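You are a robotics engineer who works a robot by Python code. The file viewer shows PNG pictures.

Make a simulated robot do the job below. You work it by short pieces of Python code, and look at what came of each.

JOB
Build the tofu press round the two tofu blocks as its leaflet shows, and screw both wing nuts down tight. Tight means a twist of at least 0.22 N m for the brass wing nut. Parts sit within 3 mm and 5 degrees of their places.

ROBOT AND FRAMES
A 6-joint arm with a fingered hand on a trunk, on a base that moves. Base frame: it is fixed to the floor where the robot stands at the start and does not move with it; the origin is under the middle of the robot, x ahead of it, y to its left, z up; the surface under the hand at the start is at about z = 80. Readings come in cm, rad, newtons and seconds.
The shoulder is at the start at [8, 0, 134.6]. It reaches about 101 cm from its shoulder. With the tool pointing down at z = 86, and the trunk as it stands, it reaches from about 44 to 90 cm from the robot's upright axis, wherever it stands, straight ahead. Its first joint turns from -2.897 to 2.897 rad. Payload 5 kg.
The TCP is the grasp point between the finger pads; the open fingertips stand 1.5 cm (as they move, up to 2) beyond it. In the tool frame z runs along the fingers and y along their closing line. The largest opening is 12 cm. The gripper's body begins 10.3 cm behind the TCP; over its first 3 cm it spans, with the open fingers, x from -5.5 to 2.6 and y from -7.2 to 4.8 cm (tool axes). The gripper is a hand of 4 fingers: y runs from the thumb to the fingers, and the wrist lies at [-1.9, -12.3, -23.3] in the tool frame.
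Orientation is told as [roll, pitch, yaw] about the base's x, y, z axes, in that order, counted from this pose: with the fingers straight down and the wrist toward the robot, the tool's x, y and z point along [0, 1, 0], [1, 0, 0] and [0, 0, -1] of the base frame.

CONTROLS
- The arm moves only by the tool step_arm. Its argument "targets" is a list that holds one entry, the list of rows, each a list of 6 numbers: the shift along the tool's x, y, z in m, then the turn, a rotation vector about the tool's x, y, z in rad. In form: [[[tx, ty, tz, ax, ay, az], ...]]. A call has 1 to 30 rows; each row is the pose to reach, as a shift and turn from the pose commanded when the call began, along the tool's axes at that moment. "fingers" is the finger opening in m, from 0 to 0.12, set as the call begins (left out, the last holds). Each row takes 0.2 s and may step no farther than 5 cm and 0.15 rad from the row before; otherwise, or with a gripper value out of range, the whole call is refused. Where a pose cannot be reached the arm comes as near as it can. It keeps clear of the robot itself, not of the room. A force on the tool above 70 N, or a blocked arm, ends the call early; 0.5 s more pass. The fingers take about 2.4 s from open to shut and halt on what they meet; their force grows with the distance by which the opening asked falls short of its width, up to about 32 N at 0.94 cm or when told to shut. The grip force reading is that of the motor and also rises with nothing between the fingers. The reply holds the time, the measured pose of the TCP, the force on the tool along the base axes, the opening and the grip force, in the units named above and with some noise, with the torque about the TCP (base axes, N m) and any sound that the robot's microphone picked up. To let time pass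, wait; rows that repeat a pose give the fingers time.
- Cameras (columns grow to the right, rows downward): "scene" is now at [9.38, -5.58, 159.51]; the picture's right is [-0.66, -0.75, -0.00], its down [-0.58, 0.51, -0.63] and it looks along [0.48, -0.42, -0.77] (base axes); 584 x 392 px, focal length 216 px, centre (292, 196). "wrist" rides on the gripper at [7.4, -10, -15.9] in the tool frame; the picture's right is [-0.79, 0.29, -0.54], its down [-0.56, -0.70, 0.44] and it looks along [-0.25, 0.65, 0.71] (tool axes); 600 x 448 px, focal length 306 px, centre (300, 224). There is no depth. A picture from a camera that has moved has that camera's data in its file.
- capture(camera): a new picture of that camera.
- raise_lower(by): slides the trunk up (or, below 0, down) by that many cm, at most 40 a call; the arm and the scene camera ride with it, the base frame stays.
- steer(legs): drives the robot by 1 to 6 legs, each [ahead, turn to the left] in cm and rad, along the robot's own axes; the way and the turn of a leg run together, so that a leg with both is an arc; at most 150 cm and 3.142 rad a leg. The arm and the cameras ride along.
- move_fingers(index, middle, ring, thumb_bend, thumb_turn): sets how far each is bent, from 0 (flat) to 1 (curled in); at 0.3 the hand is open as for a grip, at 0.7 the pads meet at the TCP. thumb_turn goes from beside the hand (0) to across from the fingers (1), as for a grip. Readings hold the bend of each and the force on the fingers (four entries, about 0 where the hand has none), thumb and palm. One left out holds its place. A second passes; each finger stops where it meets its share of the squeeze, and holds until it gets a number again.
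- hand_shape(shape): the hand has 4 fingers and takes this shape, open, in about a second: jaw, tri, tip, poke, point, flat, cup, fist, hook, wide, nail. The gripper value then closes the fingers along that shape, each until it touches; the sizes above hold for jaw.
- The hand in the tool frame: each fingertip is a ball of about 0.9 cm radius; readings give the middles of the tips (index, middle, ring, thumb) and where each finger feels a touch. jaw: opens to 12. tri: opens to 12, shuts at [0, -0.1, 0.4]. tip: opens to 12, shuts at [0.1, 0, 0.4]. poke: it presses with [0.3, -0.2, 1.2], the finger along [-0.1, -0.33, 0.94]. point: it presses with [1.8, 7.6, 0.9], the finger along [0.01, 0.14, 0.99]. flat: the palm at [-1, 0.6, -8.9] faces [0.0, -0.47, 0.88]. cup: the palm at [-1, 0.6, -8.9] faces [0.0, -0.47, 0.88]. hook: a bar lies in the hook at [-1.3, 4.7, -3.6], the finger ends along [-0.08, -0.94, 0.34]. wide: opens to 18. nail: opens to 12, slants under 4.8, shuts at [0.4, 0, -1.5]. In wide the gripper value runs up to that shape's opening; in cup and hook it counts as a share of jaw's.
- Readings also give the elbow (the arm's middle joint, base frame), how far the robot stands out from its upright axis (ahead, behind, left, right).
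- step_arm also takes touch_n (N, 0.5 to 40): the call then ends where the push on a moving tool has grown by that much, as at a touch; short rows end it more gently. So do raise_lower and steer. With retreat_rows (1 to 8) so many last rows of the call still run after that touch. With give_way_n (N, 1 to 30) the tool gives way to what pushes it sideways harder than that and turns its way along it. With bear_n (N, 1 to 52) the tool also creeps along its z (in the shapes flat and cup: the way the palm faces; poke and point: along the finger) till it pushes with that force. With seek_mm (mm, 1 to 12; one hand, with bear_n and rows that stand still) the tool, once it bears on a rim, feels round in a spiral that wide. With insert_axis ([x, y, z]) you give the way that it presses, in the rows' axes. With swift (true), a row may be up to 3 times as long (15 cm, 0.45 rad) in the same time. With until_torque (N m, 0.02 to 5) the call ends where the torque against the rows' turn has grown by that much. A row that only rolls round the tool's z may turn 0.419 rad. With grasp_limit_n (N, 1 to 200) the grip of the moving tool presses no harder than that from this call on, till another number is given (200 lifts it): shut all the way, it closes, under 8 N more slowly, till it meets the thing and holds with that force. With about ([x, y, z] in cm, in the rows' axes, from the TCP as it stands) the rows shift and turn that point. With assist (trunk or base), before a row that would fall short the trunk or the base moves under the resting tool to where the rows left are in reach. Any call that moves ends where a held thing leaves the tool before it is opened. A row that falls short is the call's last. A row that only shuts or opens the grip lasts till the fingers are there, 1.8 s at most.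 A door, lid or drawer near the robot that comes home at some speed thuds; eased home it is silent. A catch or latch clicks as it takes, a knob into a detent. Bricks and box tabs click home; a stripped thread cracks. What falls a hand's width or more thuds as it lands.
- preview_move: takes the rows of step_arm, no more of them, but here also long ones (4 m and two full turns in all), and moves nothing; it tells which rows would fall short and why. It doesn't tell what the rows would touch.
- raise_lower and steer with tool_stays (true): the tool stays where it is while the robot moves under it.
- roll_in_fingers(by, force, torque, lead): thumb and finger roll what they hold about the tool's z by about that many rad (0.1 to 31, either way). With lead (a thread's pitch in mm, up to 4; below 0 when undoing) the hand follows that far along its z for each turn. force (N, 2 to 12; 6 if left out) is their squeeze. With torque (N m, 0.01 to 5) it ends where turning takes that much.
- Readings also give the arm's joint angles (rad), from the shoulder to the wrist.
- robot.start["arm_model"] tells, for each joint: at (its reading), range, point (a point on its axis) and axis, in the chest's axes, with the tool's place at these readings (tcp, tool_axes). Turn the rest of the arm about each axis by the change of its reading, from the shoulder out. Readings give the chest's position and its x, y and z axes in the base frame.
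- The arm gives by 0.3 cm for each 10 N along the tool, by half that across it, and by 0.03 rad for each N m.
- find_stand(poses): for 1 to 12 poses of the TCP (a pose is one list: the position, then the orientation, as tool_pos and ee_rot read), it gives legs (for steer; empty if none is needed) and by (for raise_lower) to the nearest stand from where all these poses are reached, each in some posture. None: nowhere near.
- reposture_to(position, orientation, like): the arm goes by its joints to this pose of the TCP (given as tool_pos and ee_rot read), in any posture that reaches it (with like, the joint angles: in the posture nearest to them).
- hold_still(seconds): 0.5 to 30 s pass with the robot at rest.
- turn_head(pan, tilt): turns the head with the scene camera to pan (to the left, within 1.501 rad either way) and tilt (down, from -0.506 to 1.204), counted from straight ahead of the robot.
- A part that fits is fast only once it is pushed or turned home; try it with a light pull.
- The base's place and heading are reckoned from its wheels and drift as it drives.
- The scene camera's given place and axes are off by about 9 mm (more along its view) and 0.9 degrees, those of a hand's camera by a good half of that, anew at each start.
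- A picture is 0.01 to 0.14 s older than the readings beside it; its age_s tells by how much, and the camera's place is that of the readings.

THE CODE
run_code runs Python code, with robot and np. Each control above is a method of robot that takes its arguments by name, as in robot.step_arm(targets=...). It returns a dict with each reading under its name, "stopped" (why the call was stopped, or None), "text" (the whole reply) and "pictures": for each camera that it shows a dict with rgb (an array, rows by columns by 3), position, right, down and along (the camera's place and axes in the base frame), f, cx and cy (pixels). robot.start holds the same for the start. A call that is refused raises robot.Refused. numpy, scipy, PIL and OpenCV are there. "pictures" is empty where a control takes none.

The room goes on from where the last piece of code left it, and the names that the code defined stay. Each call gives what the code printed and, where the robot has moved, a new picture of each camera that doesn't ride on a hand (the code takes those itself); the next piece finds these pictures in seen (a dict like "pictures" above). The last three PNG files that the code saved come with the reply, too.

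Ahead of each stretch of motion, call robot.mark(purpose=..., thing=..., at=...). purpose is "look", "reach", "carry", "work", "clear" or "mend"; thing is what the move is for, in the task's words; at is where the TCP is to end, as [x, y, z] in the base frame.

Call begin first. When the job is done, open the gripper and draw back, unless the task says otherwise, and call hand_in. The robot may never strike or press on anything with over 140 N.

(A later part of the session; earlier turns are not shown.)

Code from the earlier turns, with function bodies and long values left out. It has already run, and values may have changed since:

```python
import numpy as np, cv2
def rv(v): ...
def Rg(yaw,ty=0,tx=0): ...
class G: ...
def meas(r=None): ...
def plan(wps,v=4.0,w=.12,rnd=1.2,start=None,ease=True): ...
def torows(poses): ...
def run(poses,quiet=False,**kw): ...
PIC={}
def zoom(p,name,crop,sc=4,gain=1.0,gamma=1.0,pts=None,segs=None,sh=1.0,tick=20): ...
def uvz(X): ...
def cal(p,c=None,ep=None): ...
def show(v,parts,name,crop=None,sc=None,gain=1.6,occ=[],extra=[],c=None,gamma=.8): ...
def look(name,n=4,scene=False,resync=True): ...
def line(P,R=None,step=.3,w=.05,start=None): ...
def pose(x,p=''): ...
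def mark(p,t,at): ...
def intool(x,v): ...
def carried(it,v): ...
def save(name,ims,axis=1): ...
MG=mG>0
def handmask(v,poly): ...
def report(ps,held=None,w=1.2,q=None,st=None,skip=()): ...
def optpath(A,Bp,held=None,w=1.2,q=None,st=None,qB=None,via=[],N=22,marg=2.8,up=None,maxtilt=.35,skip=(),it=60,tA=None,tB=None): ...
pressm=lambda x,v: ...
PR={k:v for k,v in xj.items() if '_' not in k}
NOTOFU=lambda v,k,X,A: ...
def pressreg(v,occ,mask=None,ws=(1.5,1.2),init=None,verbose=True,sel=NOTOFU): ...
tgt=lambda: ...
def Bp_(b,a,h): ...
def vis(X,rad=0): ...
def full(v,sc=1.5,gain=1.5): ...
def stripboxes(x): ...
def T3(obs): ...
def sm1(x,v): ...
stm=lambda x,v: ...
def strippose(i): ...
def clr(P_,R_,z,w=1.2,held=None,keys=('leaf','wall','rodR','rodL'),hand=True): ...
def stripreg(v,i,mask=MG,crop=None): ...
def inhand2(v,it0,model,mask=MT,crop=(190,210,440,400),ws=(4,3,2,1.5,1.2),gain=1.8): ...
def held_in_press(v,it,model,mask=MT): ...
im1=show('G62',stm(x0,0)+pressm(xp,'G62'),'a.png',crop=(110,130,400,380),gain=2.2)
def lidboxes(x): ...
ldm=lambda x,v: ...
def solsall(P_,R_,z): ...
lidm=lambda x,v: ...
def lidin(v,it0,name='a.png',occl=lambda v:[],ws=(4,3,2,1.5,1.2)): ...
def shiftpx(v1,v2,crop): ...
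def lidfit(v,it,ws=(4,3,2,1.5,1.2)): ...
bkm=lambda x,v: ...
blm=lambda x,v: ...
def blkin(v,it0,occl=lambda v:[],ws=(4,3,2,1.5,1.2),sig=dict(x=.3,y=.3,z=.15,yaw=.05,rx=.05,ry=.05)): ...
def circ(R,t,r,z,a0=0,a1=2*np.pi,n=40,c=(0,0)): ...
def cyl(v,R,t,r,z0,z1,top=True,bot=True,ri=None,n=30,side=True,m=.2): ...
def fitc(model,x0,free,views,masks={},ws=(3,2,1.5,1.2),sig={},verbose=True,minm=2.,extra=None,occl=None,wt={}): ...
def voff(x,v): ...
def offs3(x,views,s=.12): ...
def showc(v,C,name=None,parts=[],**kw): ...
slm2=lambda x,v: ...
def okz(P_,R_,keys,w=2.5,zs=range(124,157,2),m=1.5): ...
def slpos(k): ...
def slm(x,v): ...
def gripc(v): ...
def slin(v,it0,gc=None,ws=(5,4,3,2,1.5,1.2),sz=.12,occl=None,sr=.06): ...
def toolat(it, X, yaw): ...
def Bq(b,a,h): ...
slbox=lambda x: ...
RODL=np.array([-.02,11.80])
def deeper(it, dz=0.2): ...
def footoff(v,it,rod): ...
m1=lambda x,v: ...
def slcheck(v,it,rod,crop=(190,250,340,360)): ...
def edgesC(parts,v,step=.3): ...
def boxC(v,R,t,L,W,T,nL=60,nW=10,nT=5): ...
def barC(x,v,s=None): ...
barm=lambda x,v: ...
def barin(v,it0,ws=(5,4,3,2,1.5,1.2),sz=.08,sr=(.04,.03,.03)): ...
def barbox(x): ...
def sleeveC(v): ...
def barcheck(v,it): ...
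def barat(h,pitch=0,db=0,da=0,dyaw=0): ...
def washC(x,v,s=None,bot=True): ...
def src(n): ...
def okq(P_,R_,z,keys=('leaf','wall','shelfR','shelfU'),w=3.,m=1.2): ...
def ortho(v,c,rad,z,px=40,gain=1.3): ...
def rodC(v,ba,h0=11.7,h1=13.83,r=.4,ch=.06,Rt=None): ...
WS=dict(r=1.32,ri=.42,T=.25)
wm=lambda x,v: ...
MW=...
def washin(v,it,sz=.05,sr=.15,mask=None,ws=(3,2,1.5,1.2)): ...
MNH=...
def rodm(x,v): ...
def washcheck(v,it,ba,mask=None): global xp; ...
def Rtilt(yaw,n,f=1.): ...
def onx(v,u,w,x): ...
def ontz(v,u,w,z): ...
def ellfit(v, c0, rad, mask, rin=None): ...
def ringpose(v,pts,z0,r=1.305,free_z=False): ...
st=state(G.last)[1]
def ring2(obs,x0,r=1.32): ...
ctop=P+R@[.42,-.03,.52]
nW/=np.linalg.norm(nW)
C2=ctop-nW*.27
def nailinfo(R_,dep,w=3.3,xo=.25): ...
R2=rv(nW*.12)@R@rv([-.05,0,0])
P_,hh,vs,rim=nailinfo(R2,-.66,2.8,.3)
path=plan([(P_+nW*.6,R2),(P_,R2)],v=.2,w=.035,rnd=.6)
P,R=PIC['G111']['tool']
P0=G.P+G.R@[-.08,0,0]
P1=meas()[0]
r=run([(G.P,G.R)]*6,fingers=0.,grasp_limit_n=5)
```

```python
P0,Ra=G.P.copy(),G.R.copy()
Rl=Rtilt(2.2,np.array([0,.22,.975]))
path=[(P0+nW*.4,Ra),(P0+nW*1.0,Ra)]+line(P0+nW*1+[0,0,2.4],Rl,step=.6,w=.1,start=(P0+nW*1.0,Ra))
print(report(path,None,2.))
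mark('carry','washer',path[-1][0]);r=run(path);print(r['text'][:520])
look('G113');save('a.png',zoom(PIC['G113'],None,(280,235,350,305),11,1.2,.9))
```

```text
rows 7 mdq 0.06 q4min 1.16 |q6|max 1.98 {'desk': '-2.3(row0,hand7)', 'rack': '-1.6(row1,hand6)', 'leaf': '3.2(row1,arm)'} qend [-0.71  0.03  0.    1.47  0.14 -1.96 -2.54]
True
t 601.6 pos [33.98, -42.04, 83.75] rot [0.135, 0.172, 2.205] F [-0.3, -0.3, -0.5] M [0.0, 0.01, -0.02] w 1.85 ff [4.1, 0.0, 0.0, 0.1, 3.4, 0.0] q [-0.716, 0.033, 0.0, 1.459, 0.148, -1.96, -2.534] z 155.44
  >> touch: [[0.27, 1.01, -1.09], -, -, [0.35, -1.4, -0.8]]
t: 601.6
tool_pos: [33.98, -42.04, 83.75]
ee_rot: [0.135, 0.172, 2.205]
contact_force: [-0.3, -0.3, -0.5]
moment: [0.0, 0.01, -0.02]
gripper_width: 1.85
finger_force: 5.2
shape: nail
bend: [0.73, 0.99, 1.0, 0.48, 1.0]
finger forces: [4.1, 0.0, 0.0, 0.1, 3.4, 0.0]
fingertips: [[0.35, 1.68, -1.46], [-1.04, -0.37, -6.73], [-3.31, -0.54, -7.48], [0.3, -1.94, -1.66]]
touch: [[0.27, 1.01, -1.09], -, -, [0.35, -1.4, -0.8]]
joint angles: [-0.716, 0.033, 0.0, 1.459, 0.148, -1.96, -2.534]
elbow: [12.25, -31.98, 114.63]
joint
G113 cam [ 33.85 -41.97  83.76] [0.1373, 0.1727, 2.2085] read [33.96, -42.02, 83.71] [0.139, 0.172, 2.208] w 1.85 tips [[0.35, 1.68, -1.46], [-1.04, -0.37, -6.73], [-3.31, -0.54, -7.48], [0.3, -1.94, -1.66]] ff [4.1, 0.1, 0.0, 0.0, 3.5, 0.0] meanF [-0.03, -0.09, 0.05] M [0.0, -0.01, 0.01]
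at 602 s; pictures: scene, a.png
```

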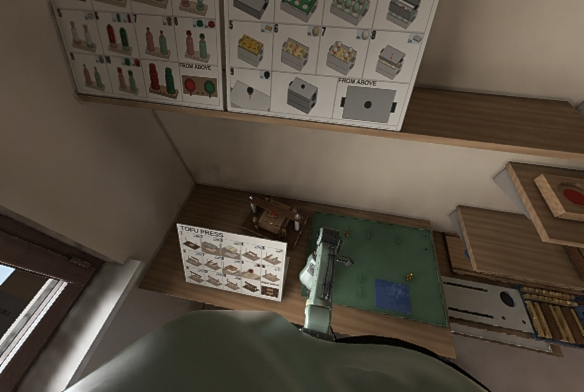

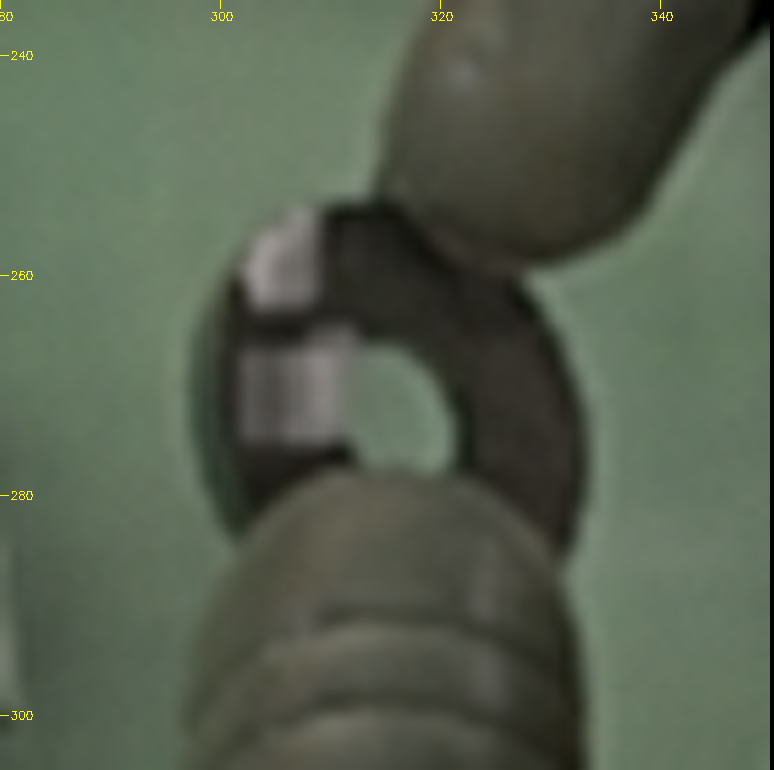

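```python
MW2=handmask('G113',[(293,318),(296,296),(301,283),(308,278),(316,276),(326,278),(333,286),(337,305),(360,305),(360,262),(335,262),(328,262),(320,259),(313,253),(312,244),(322,222),(400,120),(600,100),(600,448),(330,448),(330,388),(278,368),(280,335)])
def washSil(x,v,s=None):
    s=s or WS;R,t=pose(x);t=t+voff(x,v);c=(cal(PIC[v])['position']-t)@R;p0=np.arctan2(c[1],c[0]);d=np.pi/2-.12
    return np.vstack([circ(R,t,s['r'],s['T'],p0+np.pi-d,p0+np.pi+d,24),circ(R,t,s['r'],0,p0-d,p0+d,24),circ(R,t,s['ri'],s['T'],p0-1.1,p0+1.1,8),circ(R,t,s['ri'],0,p0+np.pi-1.1,p0+np.pi+1.1,8)])
def washin2(v,it,sz=.05,sr=.1,mask=None,ws=(2,1.5,1.2)):
    x0=carried(it,v);x=fitc(washSil,x0,['x','y','z','rx','ry'],[v],{v:MW2 if mask is None else mask},ws=ws,sig=dict(x=.3,y=.3,z=sz,rx=sr,ry=sr))
    i2=intool(x,v);print('in hand t',i2[1],'normal',i2[0][:,2]);return x,i2
WS.update(ri=.43)
washin2('G101',(np.diag([1.,-1,-1]),np.array([.35,-.16,-.59])),mask=MW)
it0=(rv([-.06,0,0])@np.diag([1.,-1,-1]),np.array([.3,-.17,-.74]));print(it0[0][:,2])
x,itW2=washin2('G113',it0)
save('a.png',showc('G113',washSil(x,'G113'),sc=12))
G.reg=pose(PR)
for yaw in (-.9,-.6,-.3,0,.3,.6,.8,1.0,1.15):
    print(yaw,[clr(*toolat(itW2,Bq(*RODL,h),yaw),st[3],2.,keys=('leaf','wall')) for h in (11.6,16.5)])
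```

```text
x=61.020(0.057) y=-38.657(0.075) z=99.227(0.049) rx=-0.001(0.074) ry=-0.019(0.067) {'G101': (37, 0.18)}
in hand t [ 0.41 -0.17 -0.59] normal [-0.02  0.   -1.  ]
[ 0.   -0.06 -1.  ]
x=33.694(0.059) y=-42.152(0.052) z=84.550(0.050) rx=0.119(0.074) ry=-0.157(0.064) {'G113': (32, 0.17)}
in hand t [ 0.34 -0.18 -0.73] normal [-0.02 -0.05 -1.  ]
-0.9 [([7.9, 7.2], 12.1, array([-1.43,  0.68,  0.  ,  0.74, -0.58, -1.26,  1.33])), ([10.0, 7.2], 11.9, array([-1.43,  0.65,  0.  ,  0.95, -0.56, -1.41,  1.23]))]
-0.6 [([6.6, 7.1], 12.5, array([-1.39,  0.58,  0.  ,  0.93, -0.5 , -1.16,  0.98])), ([9.0, 7.1], 12.4, array([-1.39,  0.56,  0.  ,  1.1 , -0.47, -1.3 ,  0.9 ]))]
-0.3 [([6.0, 7.1], 13.3, array([-1.34,  0.52,  0.  ,  1.03, -0.34, -1.06,  0.61])), ([8.4, 7.1], 13.3, array([-1.34,  0.51,  0.  ,  1.19, -0.32, -1.2 ,  0.55]))]
0 [([5.8, 6.2], 14.4, array([-1.29,  0.5 ,  0.  ,  1.06, -0.13, -0.99,  0.2 ])), ([8.1, 6.2], 14.4, array([-1.29,  0.5 ,  0.  ,  1.22, -0.12, -1.13,  0.17]))]
0.3 [([6.0, 5.7], 15.9, array([-1.23,  0.52,  0.  ,  1.03,  0.11, -0.97, -0.24])), ([8.0, 5.7], 15.8, array([-1.23,  0.51,  0.  ,  1.19,  0.1 , -1.12, -0.22]))]
0.6 [([6.9, 5.7], 17.7, array([-1.18,  0.58,  0.  ,  0.93,  0.33, -1.  , -0.65])), ([8.5, 5.7], 17.5, array([-1.18,  0.56,  0.  ,  1.1 ,  0.3 , -1.15, -0.6 ]))]
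0.8 [([8.1, 6.0], 19.0, array([-1.16,  0.64,  0.  ,  0.82,  0.45, -1.04, -0.92])), ([9.3, 6.0], 18.7, array([-1.16,  0.62,  0.  ,  1.01,  0.41, -1.2 , -0.84]))]
1.0 [([10.1, 6.5], 20.6, array([-1.14,  0.73,  0.  ,  0.65,  0.54, -1.08, -1.18])), ([10.7, 6.5], 20.0, array([-1.14,  0.69,  0.  ,  0.88,  0.5 , -1.24, -1.08]))]
1.15 [([12.8, 5.3], 22.0, array([-1.13,  0.84,  0.  ,  0.43,  0.61, -1.07, -1.39])), ([12.2, 5.3], 21.0, array([-1.13,  0.75,  0.  ,  0.76,  0.55, -1.27, -1.25]))]
at 602 s; pictures: a.png
```

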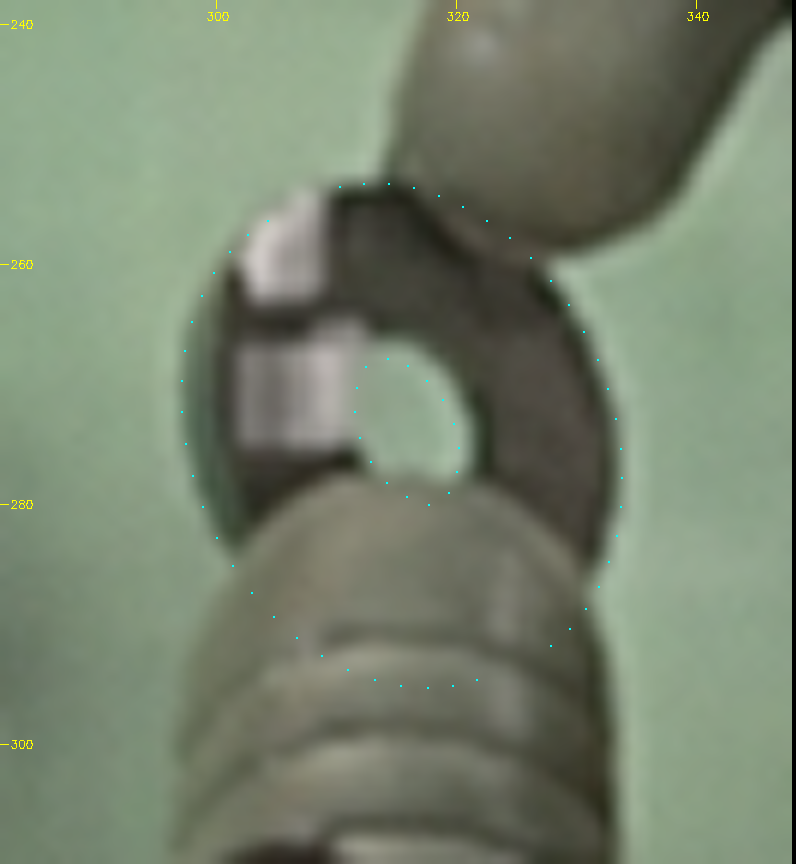

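```python
HB=toolat(itW2,Bq(*RODL,13.78+2.7),.7)
ps=optpath((G.P,G.R),HB,None,2.,N=22,marg=2.8,via=[(np.array([46,-38,96.]),Rg(1.3))],skip=('desk','rack'))
path=plan(ps[1:],v=3.0,w=.11,rnd=1.2)
ok=report(path,None,2.);print(ok);print(np.round([p[0] for p in path],1))
print(robot.preview_move(targets=[torows(path)])['text'][:300])
```

```text
opt cost 24.7 pen 0.22
rows 20 mdq 0.11 q4min 1.06 |q6|max 1.95 {'desk': '0.6(row0,hand7)', 'rack': '0.3(row0,hand6)', 'rodL': '0.9(row18,hand6)', 'leaf': '2.8(row4,hand17)', 'logF': '3.8(row8,hand7)', 'logR': '3.9(row9,hand7)', 'bar': '2.7(row19,hand6)'} qend [-1.17  0.59  0.    1.06  0.36 -1.17 -0.72]
True
[[ 34.4 -41.8  83.9]
 [ 35.9 -41.1  84.3]
 [ 38.4 -40.1  85.2]
 [ 40.9 -39.   86.2]
 [ 43.3 -38.   87.4]
 [ 45.7 -36.9  88.6]
 [ 48.  -35.8  89.9]
 [ 50.3 -34.7  91.3]
 [ 52.6 -33.6  92.7]
 [ 54.9 -32.4  94. ]
 [ 57.2 -31.2  95.3]
 [ 59.5 -30.   96.6]
 [ 61.8 -28.6  97.7]
 [ 64.2 -27.2  98.7]
 [ 66.5 -25.7  99.4]
 [ 68.8 -24.1  99.8]
 [ 71.1 -22.4  99.8]
 [ 73.2 -20.7  99.2]
 [ 74.5 -19.6  98.7]
 [ 74.9 -19.2  98.5]]
every row is in reach
fingertips at the last pose, as now bent (base frame): [[76.0, -17.7, 99.9], [75.5, -19.9, 105.2], [76.8, -21.7, 106.1], [73.3, -20.1, 100.3]]
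at 602 s; pictures: scene
```

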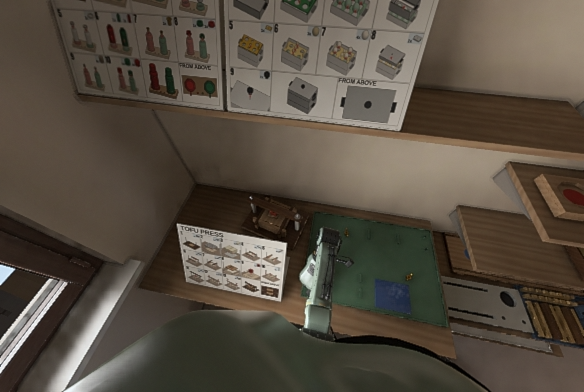

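```python
mark('carry','washer',toolat(itW2,Bq(*RODL,11.7),.7)[0])
r=run(path)
look('G114');save('a.png',full('G114',2));save('b.png',zoom(PIC['G114'],None,(230,220,370,360),7,1.5,.8))
```

```text
t 606.3 pos [74.93, -19.15, 98.6] rot [-0.023, 0.058, 0.7] F [0.9, 0.5, 0.8] M [0.0, -0.01, -0.01] w 1.85 ff [4.2, 0.0, 0.0, 0.1, 3.3, 0.1] q [-1.173, 0.595, 0.0, 1.051, 0.356, -1.171, -0.719] z 155.44
  >> touch: [[0.33, 1.09, -0.89], -, -, [0.27, -1.33, -0.71]]
G114 cam [ 74.94 -18.95  98.46] [-0.0244, 0.058, 0.7016] read [74.94, -19.18, 98.57] [-0.025, 0.056, 0.7] w 1.85 tips [[0.35, 1.68, -1.46], [-1.04, -0.37, -6.73], [-3.31, -0.54, -7.48], [0.3, -1.94, -1.66]] ff [4.2, 0.1, 0.0, 0.1, 3.2, 0.1] meanF [0.31, -0.07, -0.16] M [-0.02, -0.02, 0.04]
at 607 s; pictures: scene, a.png, b.png
```

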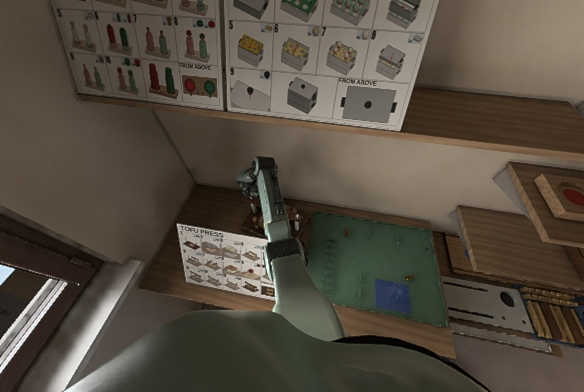

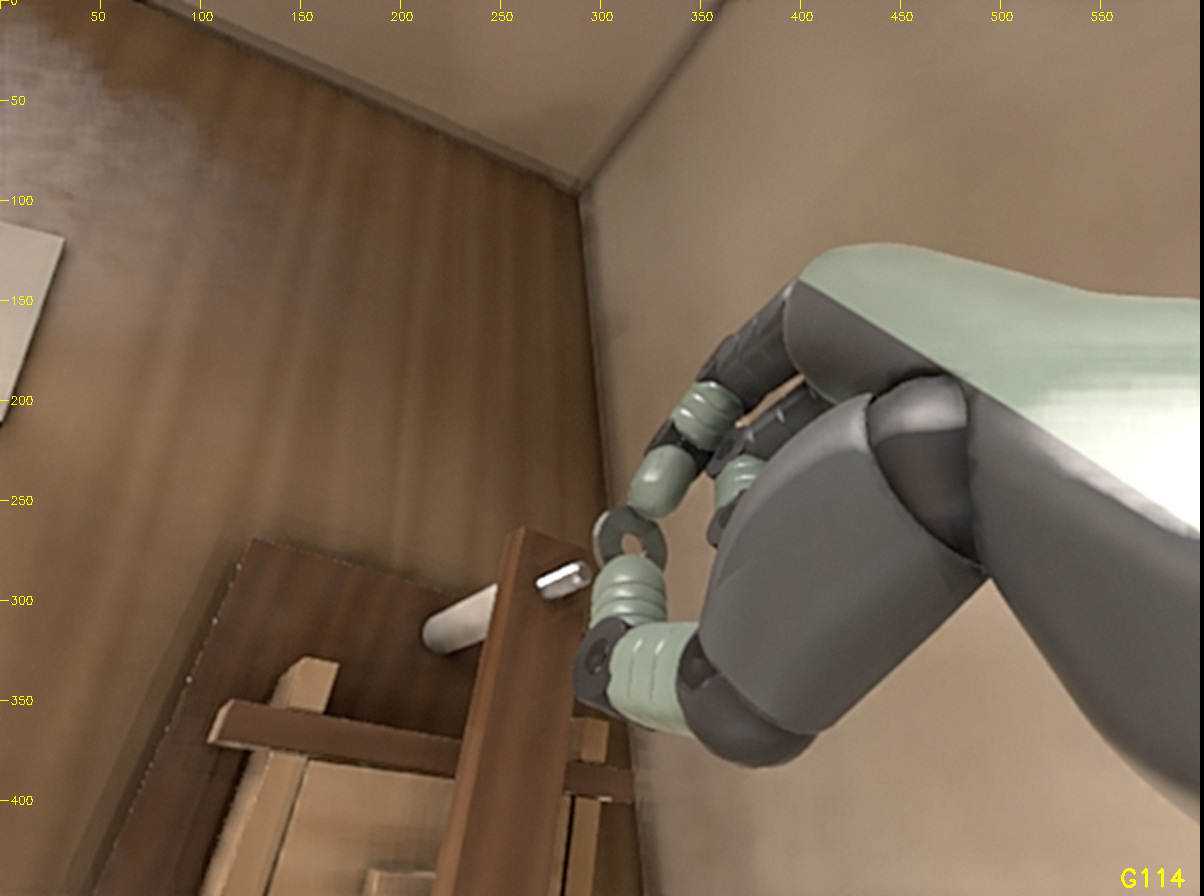

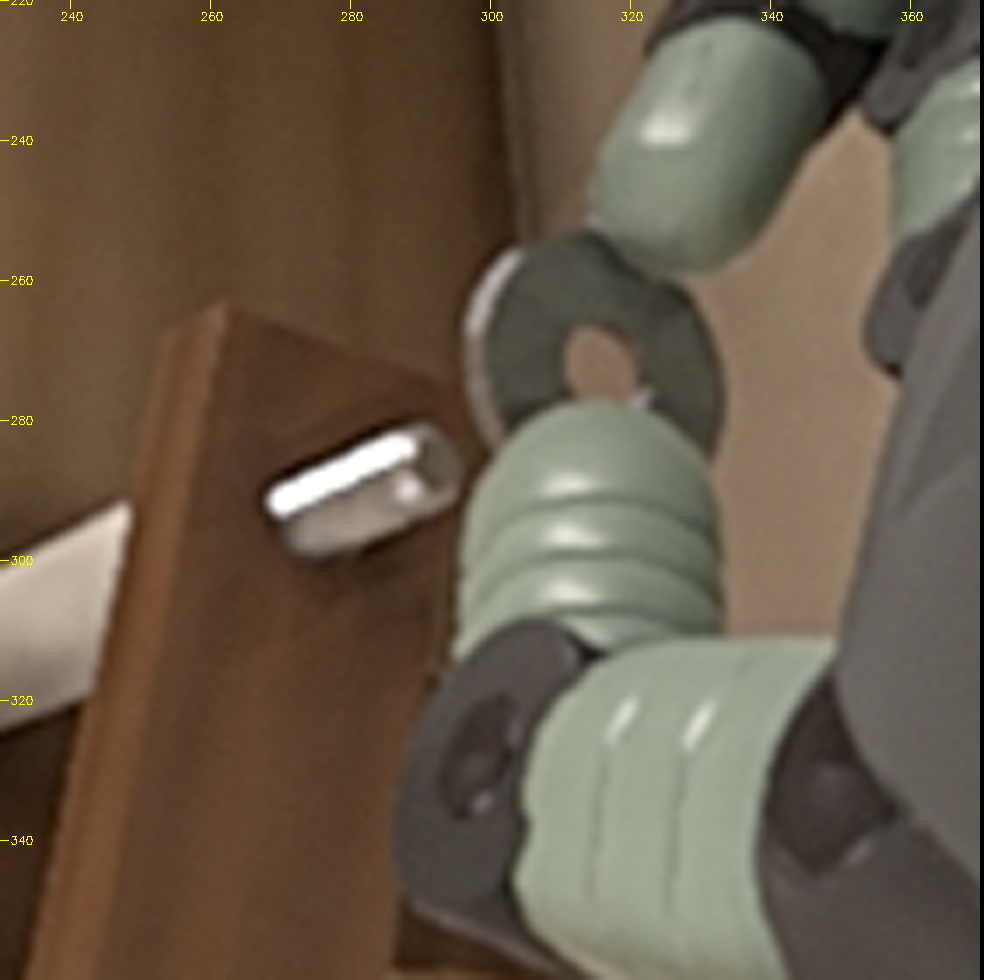

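```python
x,itW2=washin2('G114',itW2,sz=.04,sr=.05)
xp=pressreg('G114',[],MNH);print(G.regoff)
T=Bq(*RODL,13.78);MR=MG|handmask('G114',[(297,250),(335,250),(335,320),(295,320)])
xr=fitc(rodm,dict(x=T[0],y=T[1],z=T[2]),['x','y'],['G114'],{'G114':MR},ws=(2,1.5,1.2))
print('pred',T,'washer',pose(x)[1],pose(x)[0][:,2],'nominal',pose(PR)[1]+pose(PR)[0]@[*RODL,13.78])
save('a.png',showc('G114',np.vstack([washSil(x,'G114'),rodm(xr,'G114')]),crop=(255,245,340,315),sc=13))
show('G114',pressm(xp,'G114'),'b.png',crop=(30,230,330,448),gain=1.6)
```

```text
x=74.594(0.058) y=-18.719(0.058) z=99.193(0.040) rx=-0.006(0.045) ry=0.017(0.040) {'G114': (37, 0.23)}
in hand t [ 0.38 -0.16 -0.73] normal [-0.01 -0.06 -1.  ]
G114_x=0.027(0.033) G114_y=0.129(0.027) G114_z=-0.052(0.058) G114_i=0.000(0.002) G114_j=0.002(0.002) G114_k=-0.001(0.002) {'G114': (881, 0.47)}
[ 0.03  0.13 -0.05]
x=74.488(0.386) y=-18.854(0.040) {'G114': (19, 0.13)}
pred [ 74.55 -18.89  96.46] washer [ 74.59 -18.72  99.19] [-0.02  0.01  1.  ] nominal [ 74.52 -19.02  96.52]
at 607 s; pictures: a.png, b.png
```

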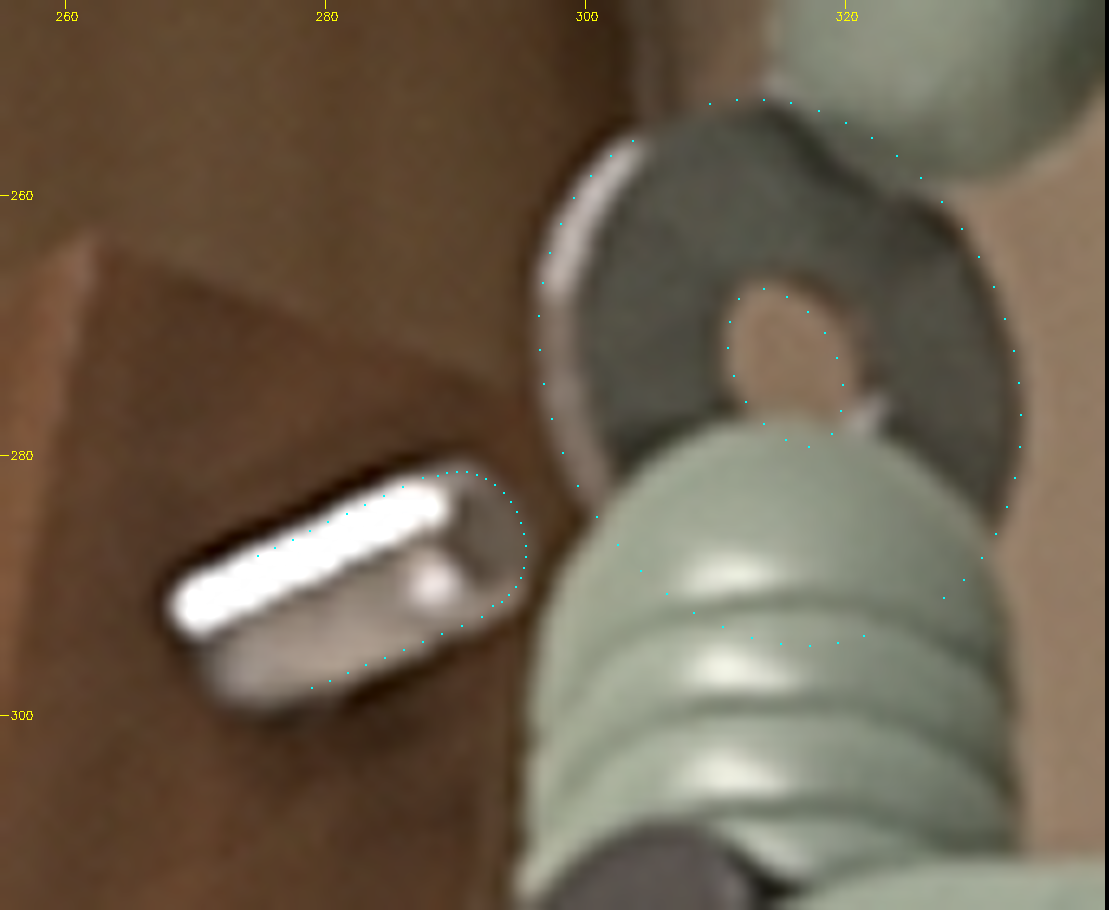

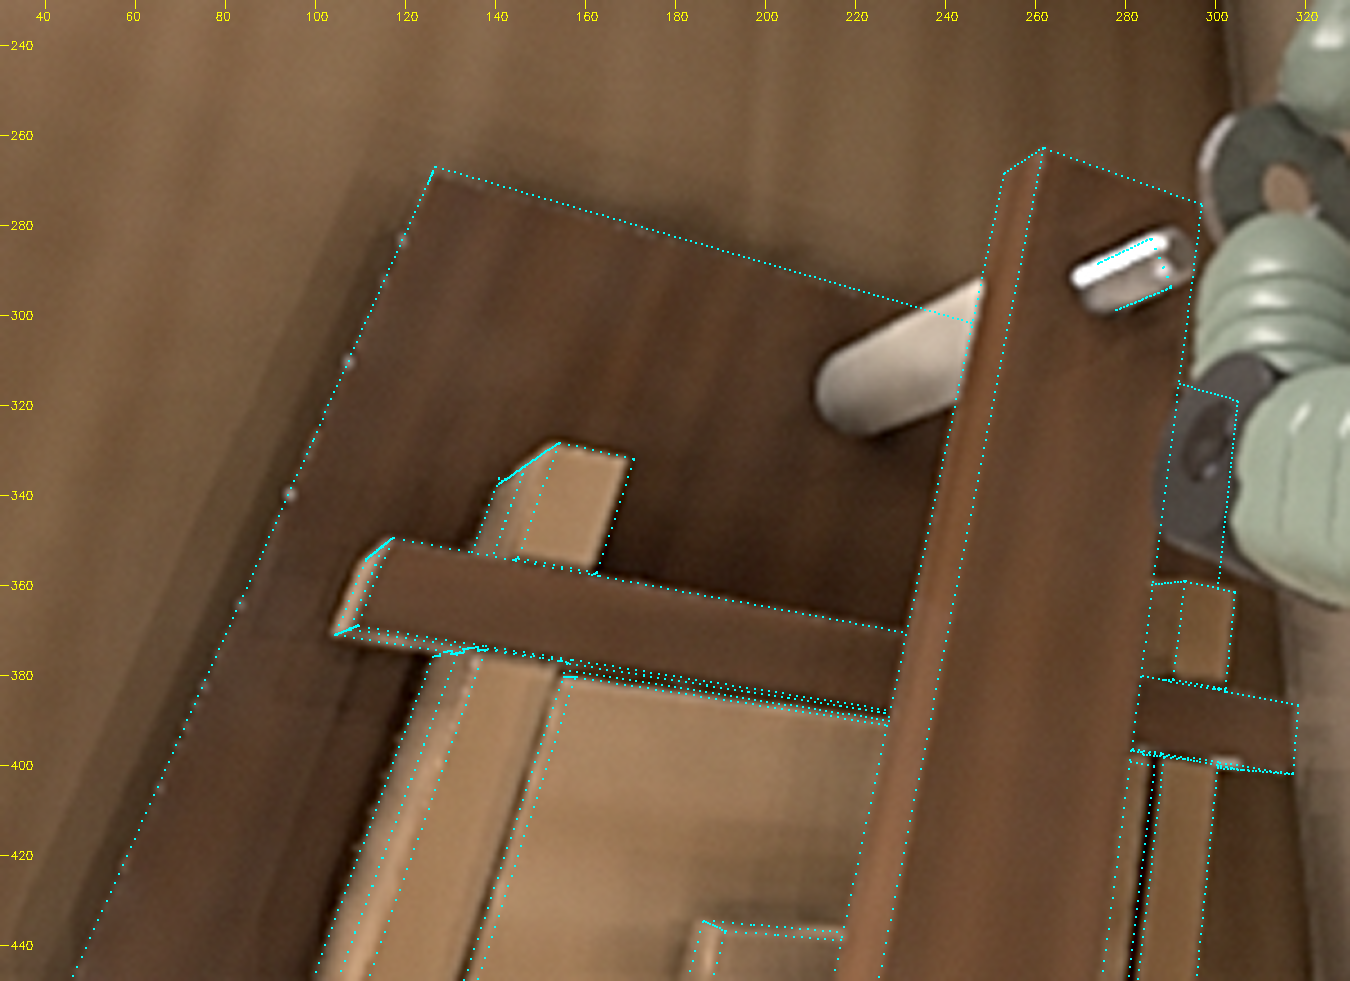

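```python
d=np.array([-.06,-.14,0])
r=run(plan([(G.P+d+[0,0,-.8],G.R),(G.P+d+[0,0,96.86-99.19],G.R)],v=.6,rnd=.8))
look('G115')
def washcheck(v,it,ba,mask=None):
    global xp
    x,i2=washin2(v,it,sz=.03,sr=.04);xp=pressreg(v,[],MNH if mask is None else mask)
    T=Bq(*ba,13.78);print('washer',pose(x)[1],'rod(reg)',T,'diff',pose(x)[1]-T,'regoff',G.regoff)
    xr=dict(x=T[0],y=T[1],z=T[2])
    save('a.png',[showc(v,np.vstack([washSil(x,v),rodm(xr,v)]),crop=(275,245,340,310),sc=12),zoom(PIC[v],None,(275,245,340,310),12,1.6,.8)]);return x,i2
x,itW2=washcheck('G115',itW2,RODL)
```

```text
t 608.3 pos [74.73, -19.07, 96.18] rot [-0.026, 0.056, 0.702] F [0.4, 0.2, 0.2] M [-0.01, -0.01, -0.02] w 1.85 ff [4.2, 0.0, 0.1, 0.0, 3.3, 0.1] q [-1.171, 0.595, 0.0, 0.977, 0.37, -1.101, -0.752] z 155.44
  >> touch: [[0.26, 0.98, -1.05], -, -, [0.31, -1.46, -0.71]]
G115 cam [ 74.8  -19.02  96.07] [-0.0233, 0.0577, 0.7011] read [74.74, -19.06, 96.2] [-0.026, 0.056, 0.702] w 1.85 tips [[0.35, 1.68, -1.46], [-1.04, -0.37, -6.73], [-3.31, -0.54, -7.48], [0.3, -1.94, -1.66]] ff [4.2, 0.0, 0.0, 0.1, 3.3, 0.0] meanF [0.27, 0.0, -0.03] M [0.02, 0.01, 0.02]
x=74.456(0.052) y=-18.794(0.050) z=96.807(0.030) rx=-0.007(0.037) ry=0.019(0.035) {'G115': (36, 0.16)}
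in hand t [ 0.37 -0.16 -0.73] normal [-0.   -0.06 -1.  ]
G115_x=-0.044(0.031) G115_y=0.147(0.027) G115_z=0.064(0.063) G115_i=0.001(0.003) G115_j=0.001(0.002) G115_k=-0.001(0.002) {'G115': (753, 0.51)}
washer [ 74.46 -18.79  96.81] rod(reg) [ 74.48 -18.88  96.58] diff [-0.02  0.08  0.23] regoff [-0.04  0.15  0.06]
at 609 s; pictures: scene, a.png
```

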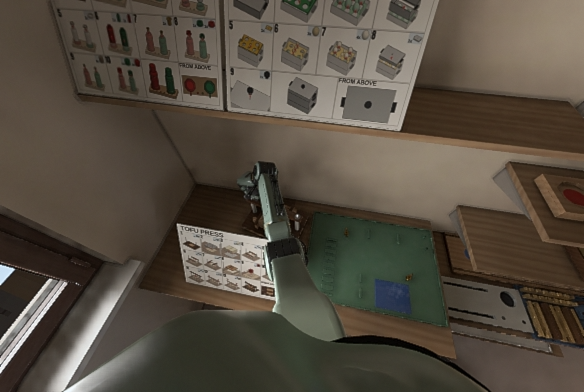

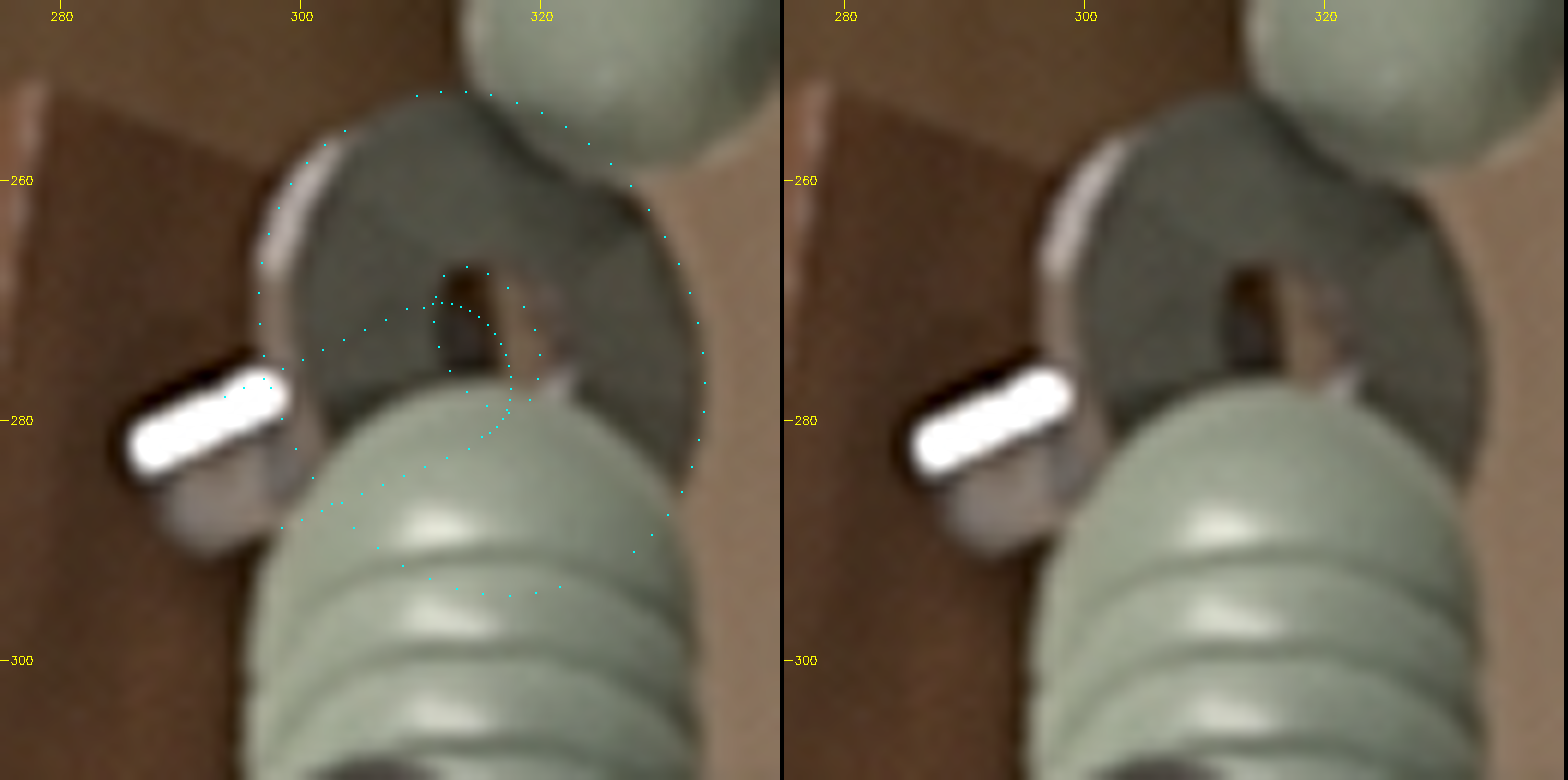

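```python
P0=G.P.copy();d=np.array([0,-.04,0])
zs=np.r_[-np.arange(.1,.95,.1),-np.arange(1.2,2.2,.3),-np.arange(2.2,2.75,.1)]
r=run([(P0+d+[0,0,z],G.R) for z in zs],touch_n=1.6);print(r['stopped'])
look('G116');x,it2=washcheck('G116',itW2,RODL)
```

```text
t 610.1 pos [74.97, -19.29, 95.82] rot [-0.026, 0.056, 0.702] F [0.5, -0.9, -0.4] M [0.0, -0.01, -0.03] w 1.82 ff [4.2, 0.0, 0.0, 0.0, 3.4, 0.0] q [-1.169, 0.595, 0.0, 0.972, 0.374, -1.096, -0.756] z 155.44
  >> touch: [[0.18, 0.96, -1.16], -, -, [0.47, -1.35, -0.69]]
  >> stopped in row 4: the force on the tool changed by as much as was asked; the commanded pose now lies on the row's line, as far along as the tool got
stopped in row 4: the force on the tool changed by as much as was asked; the commanded pose now lies on the row's line, as far along as the tool got
G116 cam [ 74.83 -19.24  95.92] [-0.0241, 0.0566, 0.7019] read [74.99, -19.29, 95.82] [-0.026, 0.056, 0.702] w 1.82 tips [[0.35, 1.68, -1.46], [-1.04, -0.37, -6.73], [-3.33, -0.5, -7.62], [0.18, -2.04, -1.69]] ff [4.1, 0.0, 0.0, 0.0, 3.4, 0.1] meanF [-0.37, -0.24, -0.27] M [0.03, 0.02, -0.01]
x=74.522(0.056) y=-19.029(0.058) z=96.654(0.030) rx=-0.012(0.037) ry=0.026(0.035) {'G116': (34, 0.23)}
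in hand t [ 0.34 -0.14 -0.74] normal [ 0.   -0.07 -1.  ]
G116_x=-0.036(0.029) G116_y=0.078(0.027) G116_z=0.105(0.064) G116_i=0.001(0.003) G116_j=0.000(0.002) G116_k=-0.000(0.002) {'G116': (766, 0.46)}
washer [ 74.52 -19.03  96.65] rod(reg) [ 74.49 -18.94  96.62] diff [ 0.03 -0.08  0.03] regoff [-0.04  0.08  0.11]
at 611 s; pictures: scene, a.png
```

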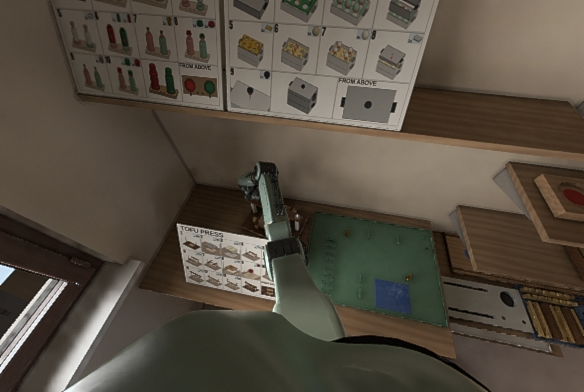

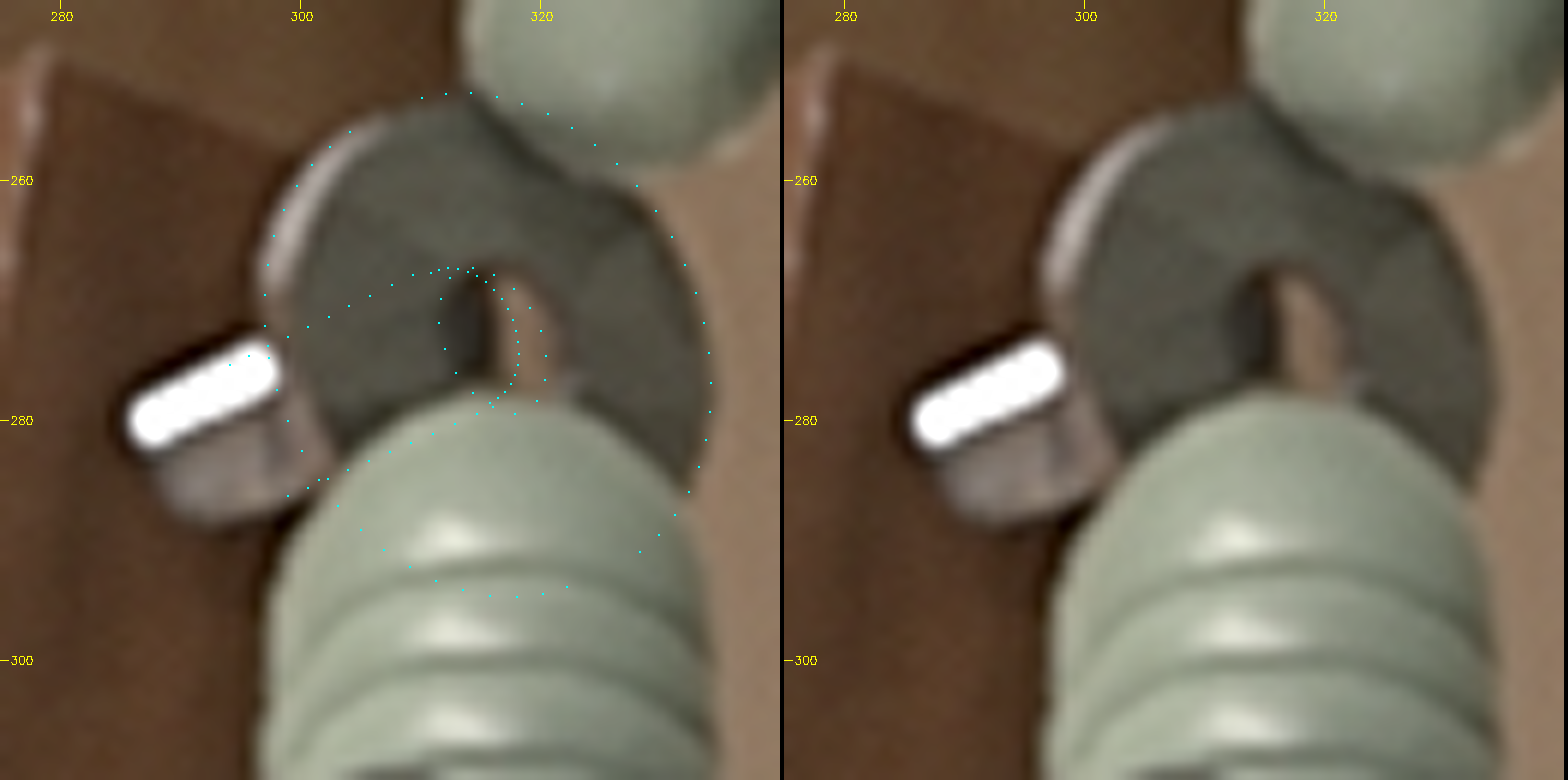

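```python
P0=G.P.copy();d=np.array([-.1,.13,0])
r=run([(P0+[0,0,.08],G.R),(P0+d+[0,0,.08],G.R),(P0+d+[0,0,.04],G.R)])
look('G117');x,it2=washcheck('G117',it2,RODL)
```

```text
t 611.5 pos [74.78, -19.32, 95.96] rot [-0.026, 0.056, 0.702] F [-0.2, 0.1, -0.4] M [0.01, 0.0, -0.01] w 1.67 ff [5.8, 0.0, 0.0, 0.0, 3.8, 0.0] q [-1.173, 0.593, 0.0, 0.977, 0.37, -1.098, -0.752] z 155.44
  >> touch: [[0.24, 1.06, -0.92], -, -, [-0.03, -1.33, -0.68]]
G117 cam [ 74.86 -19.09  95.91] [-0.0242, 0.0567, 0.7012] read [74.79, -19.32, 95.97] [-0.026, 0.056, 0.702] w 1.67 tips [[0.38, 1.7, -1.46], [-1.04, -0.37, -6.73], [-3.33, -0.5, -7.62], [0.32, -1.94, -1.68]] ff [5.9, 0.0, 0.1, 0.1, 3.7, 0.1] meanF [0.06, 0.03, -0.34] M [-0.01, -0.01, 0.01]
x=74.498(0.058) y=-18.886(0.063) z=96.644(0.030) rx=-0.012(0.037) ry=0.032(0.037) {'G117': (34, 0.42)}
in hand t [ 0.37 -0.19 -0.73] normal [ 0.01 -0.07 -1.  ]
G117_x=0.063(0.030) G117_y=0.049(0.027) G117_z=0.038(0.067) G117_i=0.000(0.003) G117_j=0.000(0.002) G117_k=-0.001(0.002) {'G117': (775, 0.51)}
washer [ 74.5  -18.89  96.64] rod(reg) [ 74.59 -18.97  96.55] diff [-0.09  0.09  0.09] regoff [0.06 0.05 0.04]
at 612 s; pictures: scene, a.png
```

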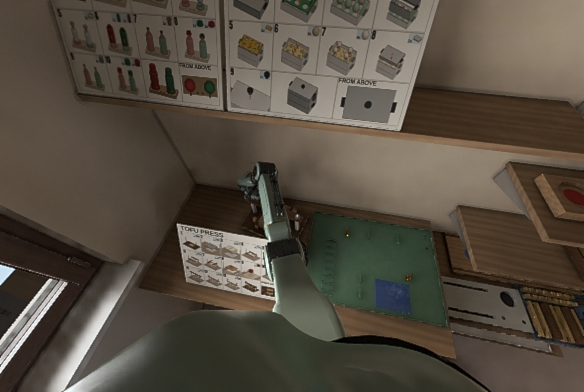

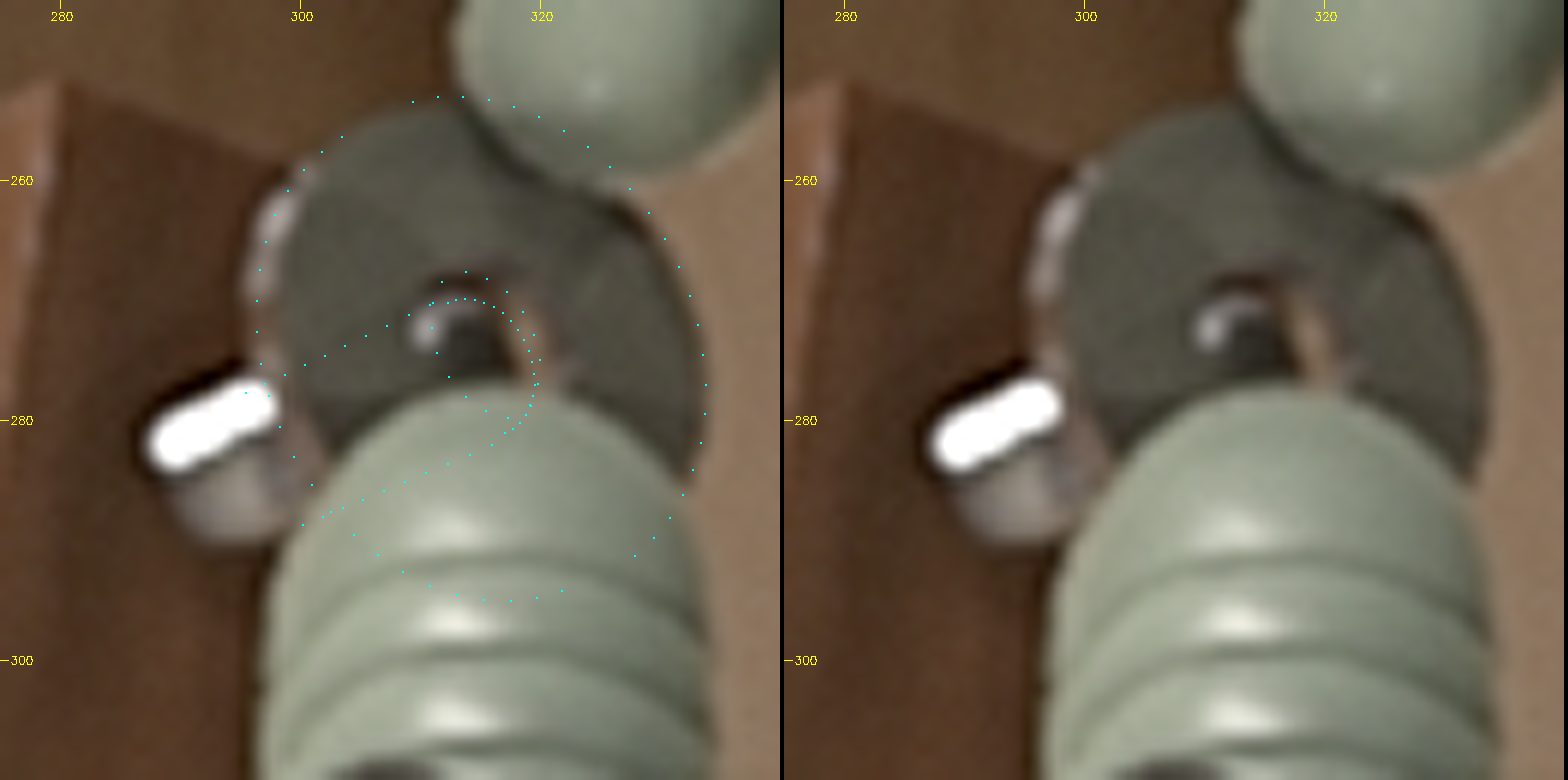

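```python
print(G.last['text'][:480])
x0=carried(it2,'G117')
def wtop(x,v):
    R,t=pose(x);c=(cal(PIC[v])['position']-t)@R;p0=np.arctan2(c[1],c[0]);d=np.pi/2-.12
    return np.vstack([circ(R,t,WS['r'],WS['T'],n=48),circ(R,t,WS['r'],0,p0-d,p0+d,24)])
for ry in (0,.2,-.2):
    it_=(rv([0,ry,0])@it2[0],it2[1]);x0=carried(it_,'G117')
    x=fitc(wtop,x0,['x','y','z','rx','ry'],['G117'],{'G117':MW2},ws=(1.2,1.),sig=dict(x=.3,y=.3,z=.08,rx=.3,ry=.3));i2=intool(x,'G117');print(i2[1],i2[0][:,2])
    globals()['im%d'%round(ry*5+1)]=showc('G117',wtop(x,'G117'),crop=(285,245,340,300),sc=9,gain=2)
save('a.png',[im0,im1,im2])
save('b.png',[zoom(PIC[v],None,(280,245,340,300),9,2.4,.8,sh=.5) for v in('G115','G116','G117')])
```

```text
t: 612.0
tool_pos: [74.79, -19.32, 95.97]
ee_rot: [-0.026, 0.056, 0.702]
contact_force: [0.1, -0.7, 0.9]
mean force: [0.06, 0.03, -0.34]
moment: [-0.01, -0.01, 0.01]
gripper_width: 1.67
finger_force: 4.8
shape: nail
bend: [0.73, 0.99, 1.0, 0.48, 1.0]
finger forces: [5.9, 0.0, 0.1, 0.1, 3.7, 0.1]
fingertips: [[0.38, 1.7, -1.46], [-1.04, -0.37, -6.73], [-3.33, -0.5, -7.62], [0.32, -1.94, -1.68]]
touch: [[0.2, 1.08, -0.91], -, -, [0.06, -1.25, -0.7]]
joint angles: [-1.173, 0.593
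x=74.473(0.082) y=-18.900(0.058) z=96.643(0.078) rx=0.018(0.120) ry=0.082(0.088) {'G117': (36, 0.21)}
[ 0.37 -0.21 -0.73] [ 0.06 -0.04 -1.  ]
x=74.461(0.132) y=-18.882(0.090) z=96.642(0.078) rx=-0.020(0.206) ry=-0.170(0.134) {'G117': (22, 0.28)}
[ 0.4  -0.21 -0.73] [-0.19 -0.08 -0.98]
x=74.410(0.083) y=-18.916(0.051) z=96.637(0.078) rx=-0.007(0.135) ry=0.199(0.093) {'G117': (31, 0.16)}
[ 0.4  -0.27 -0.72] [ 0.17 -0.07 -0.98]
at 612 s; pictures: a.png, b.png
```

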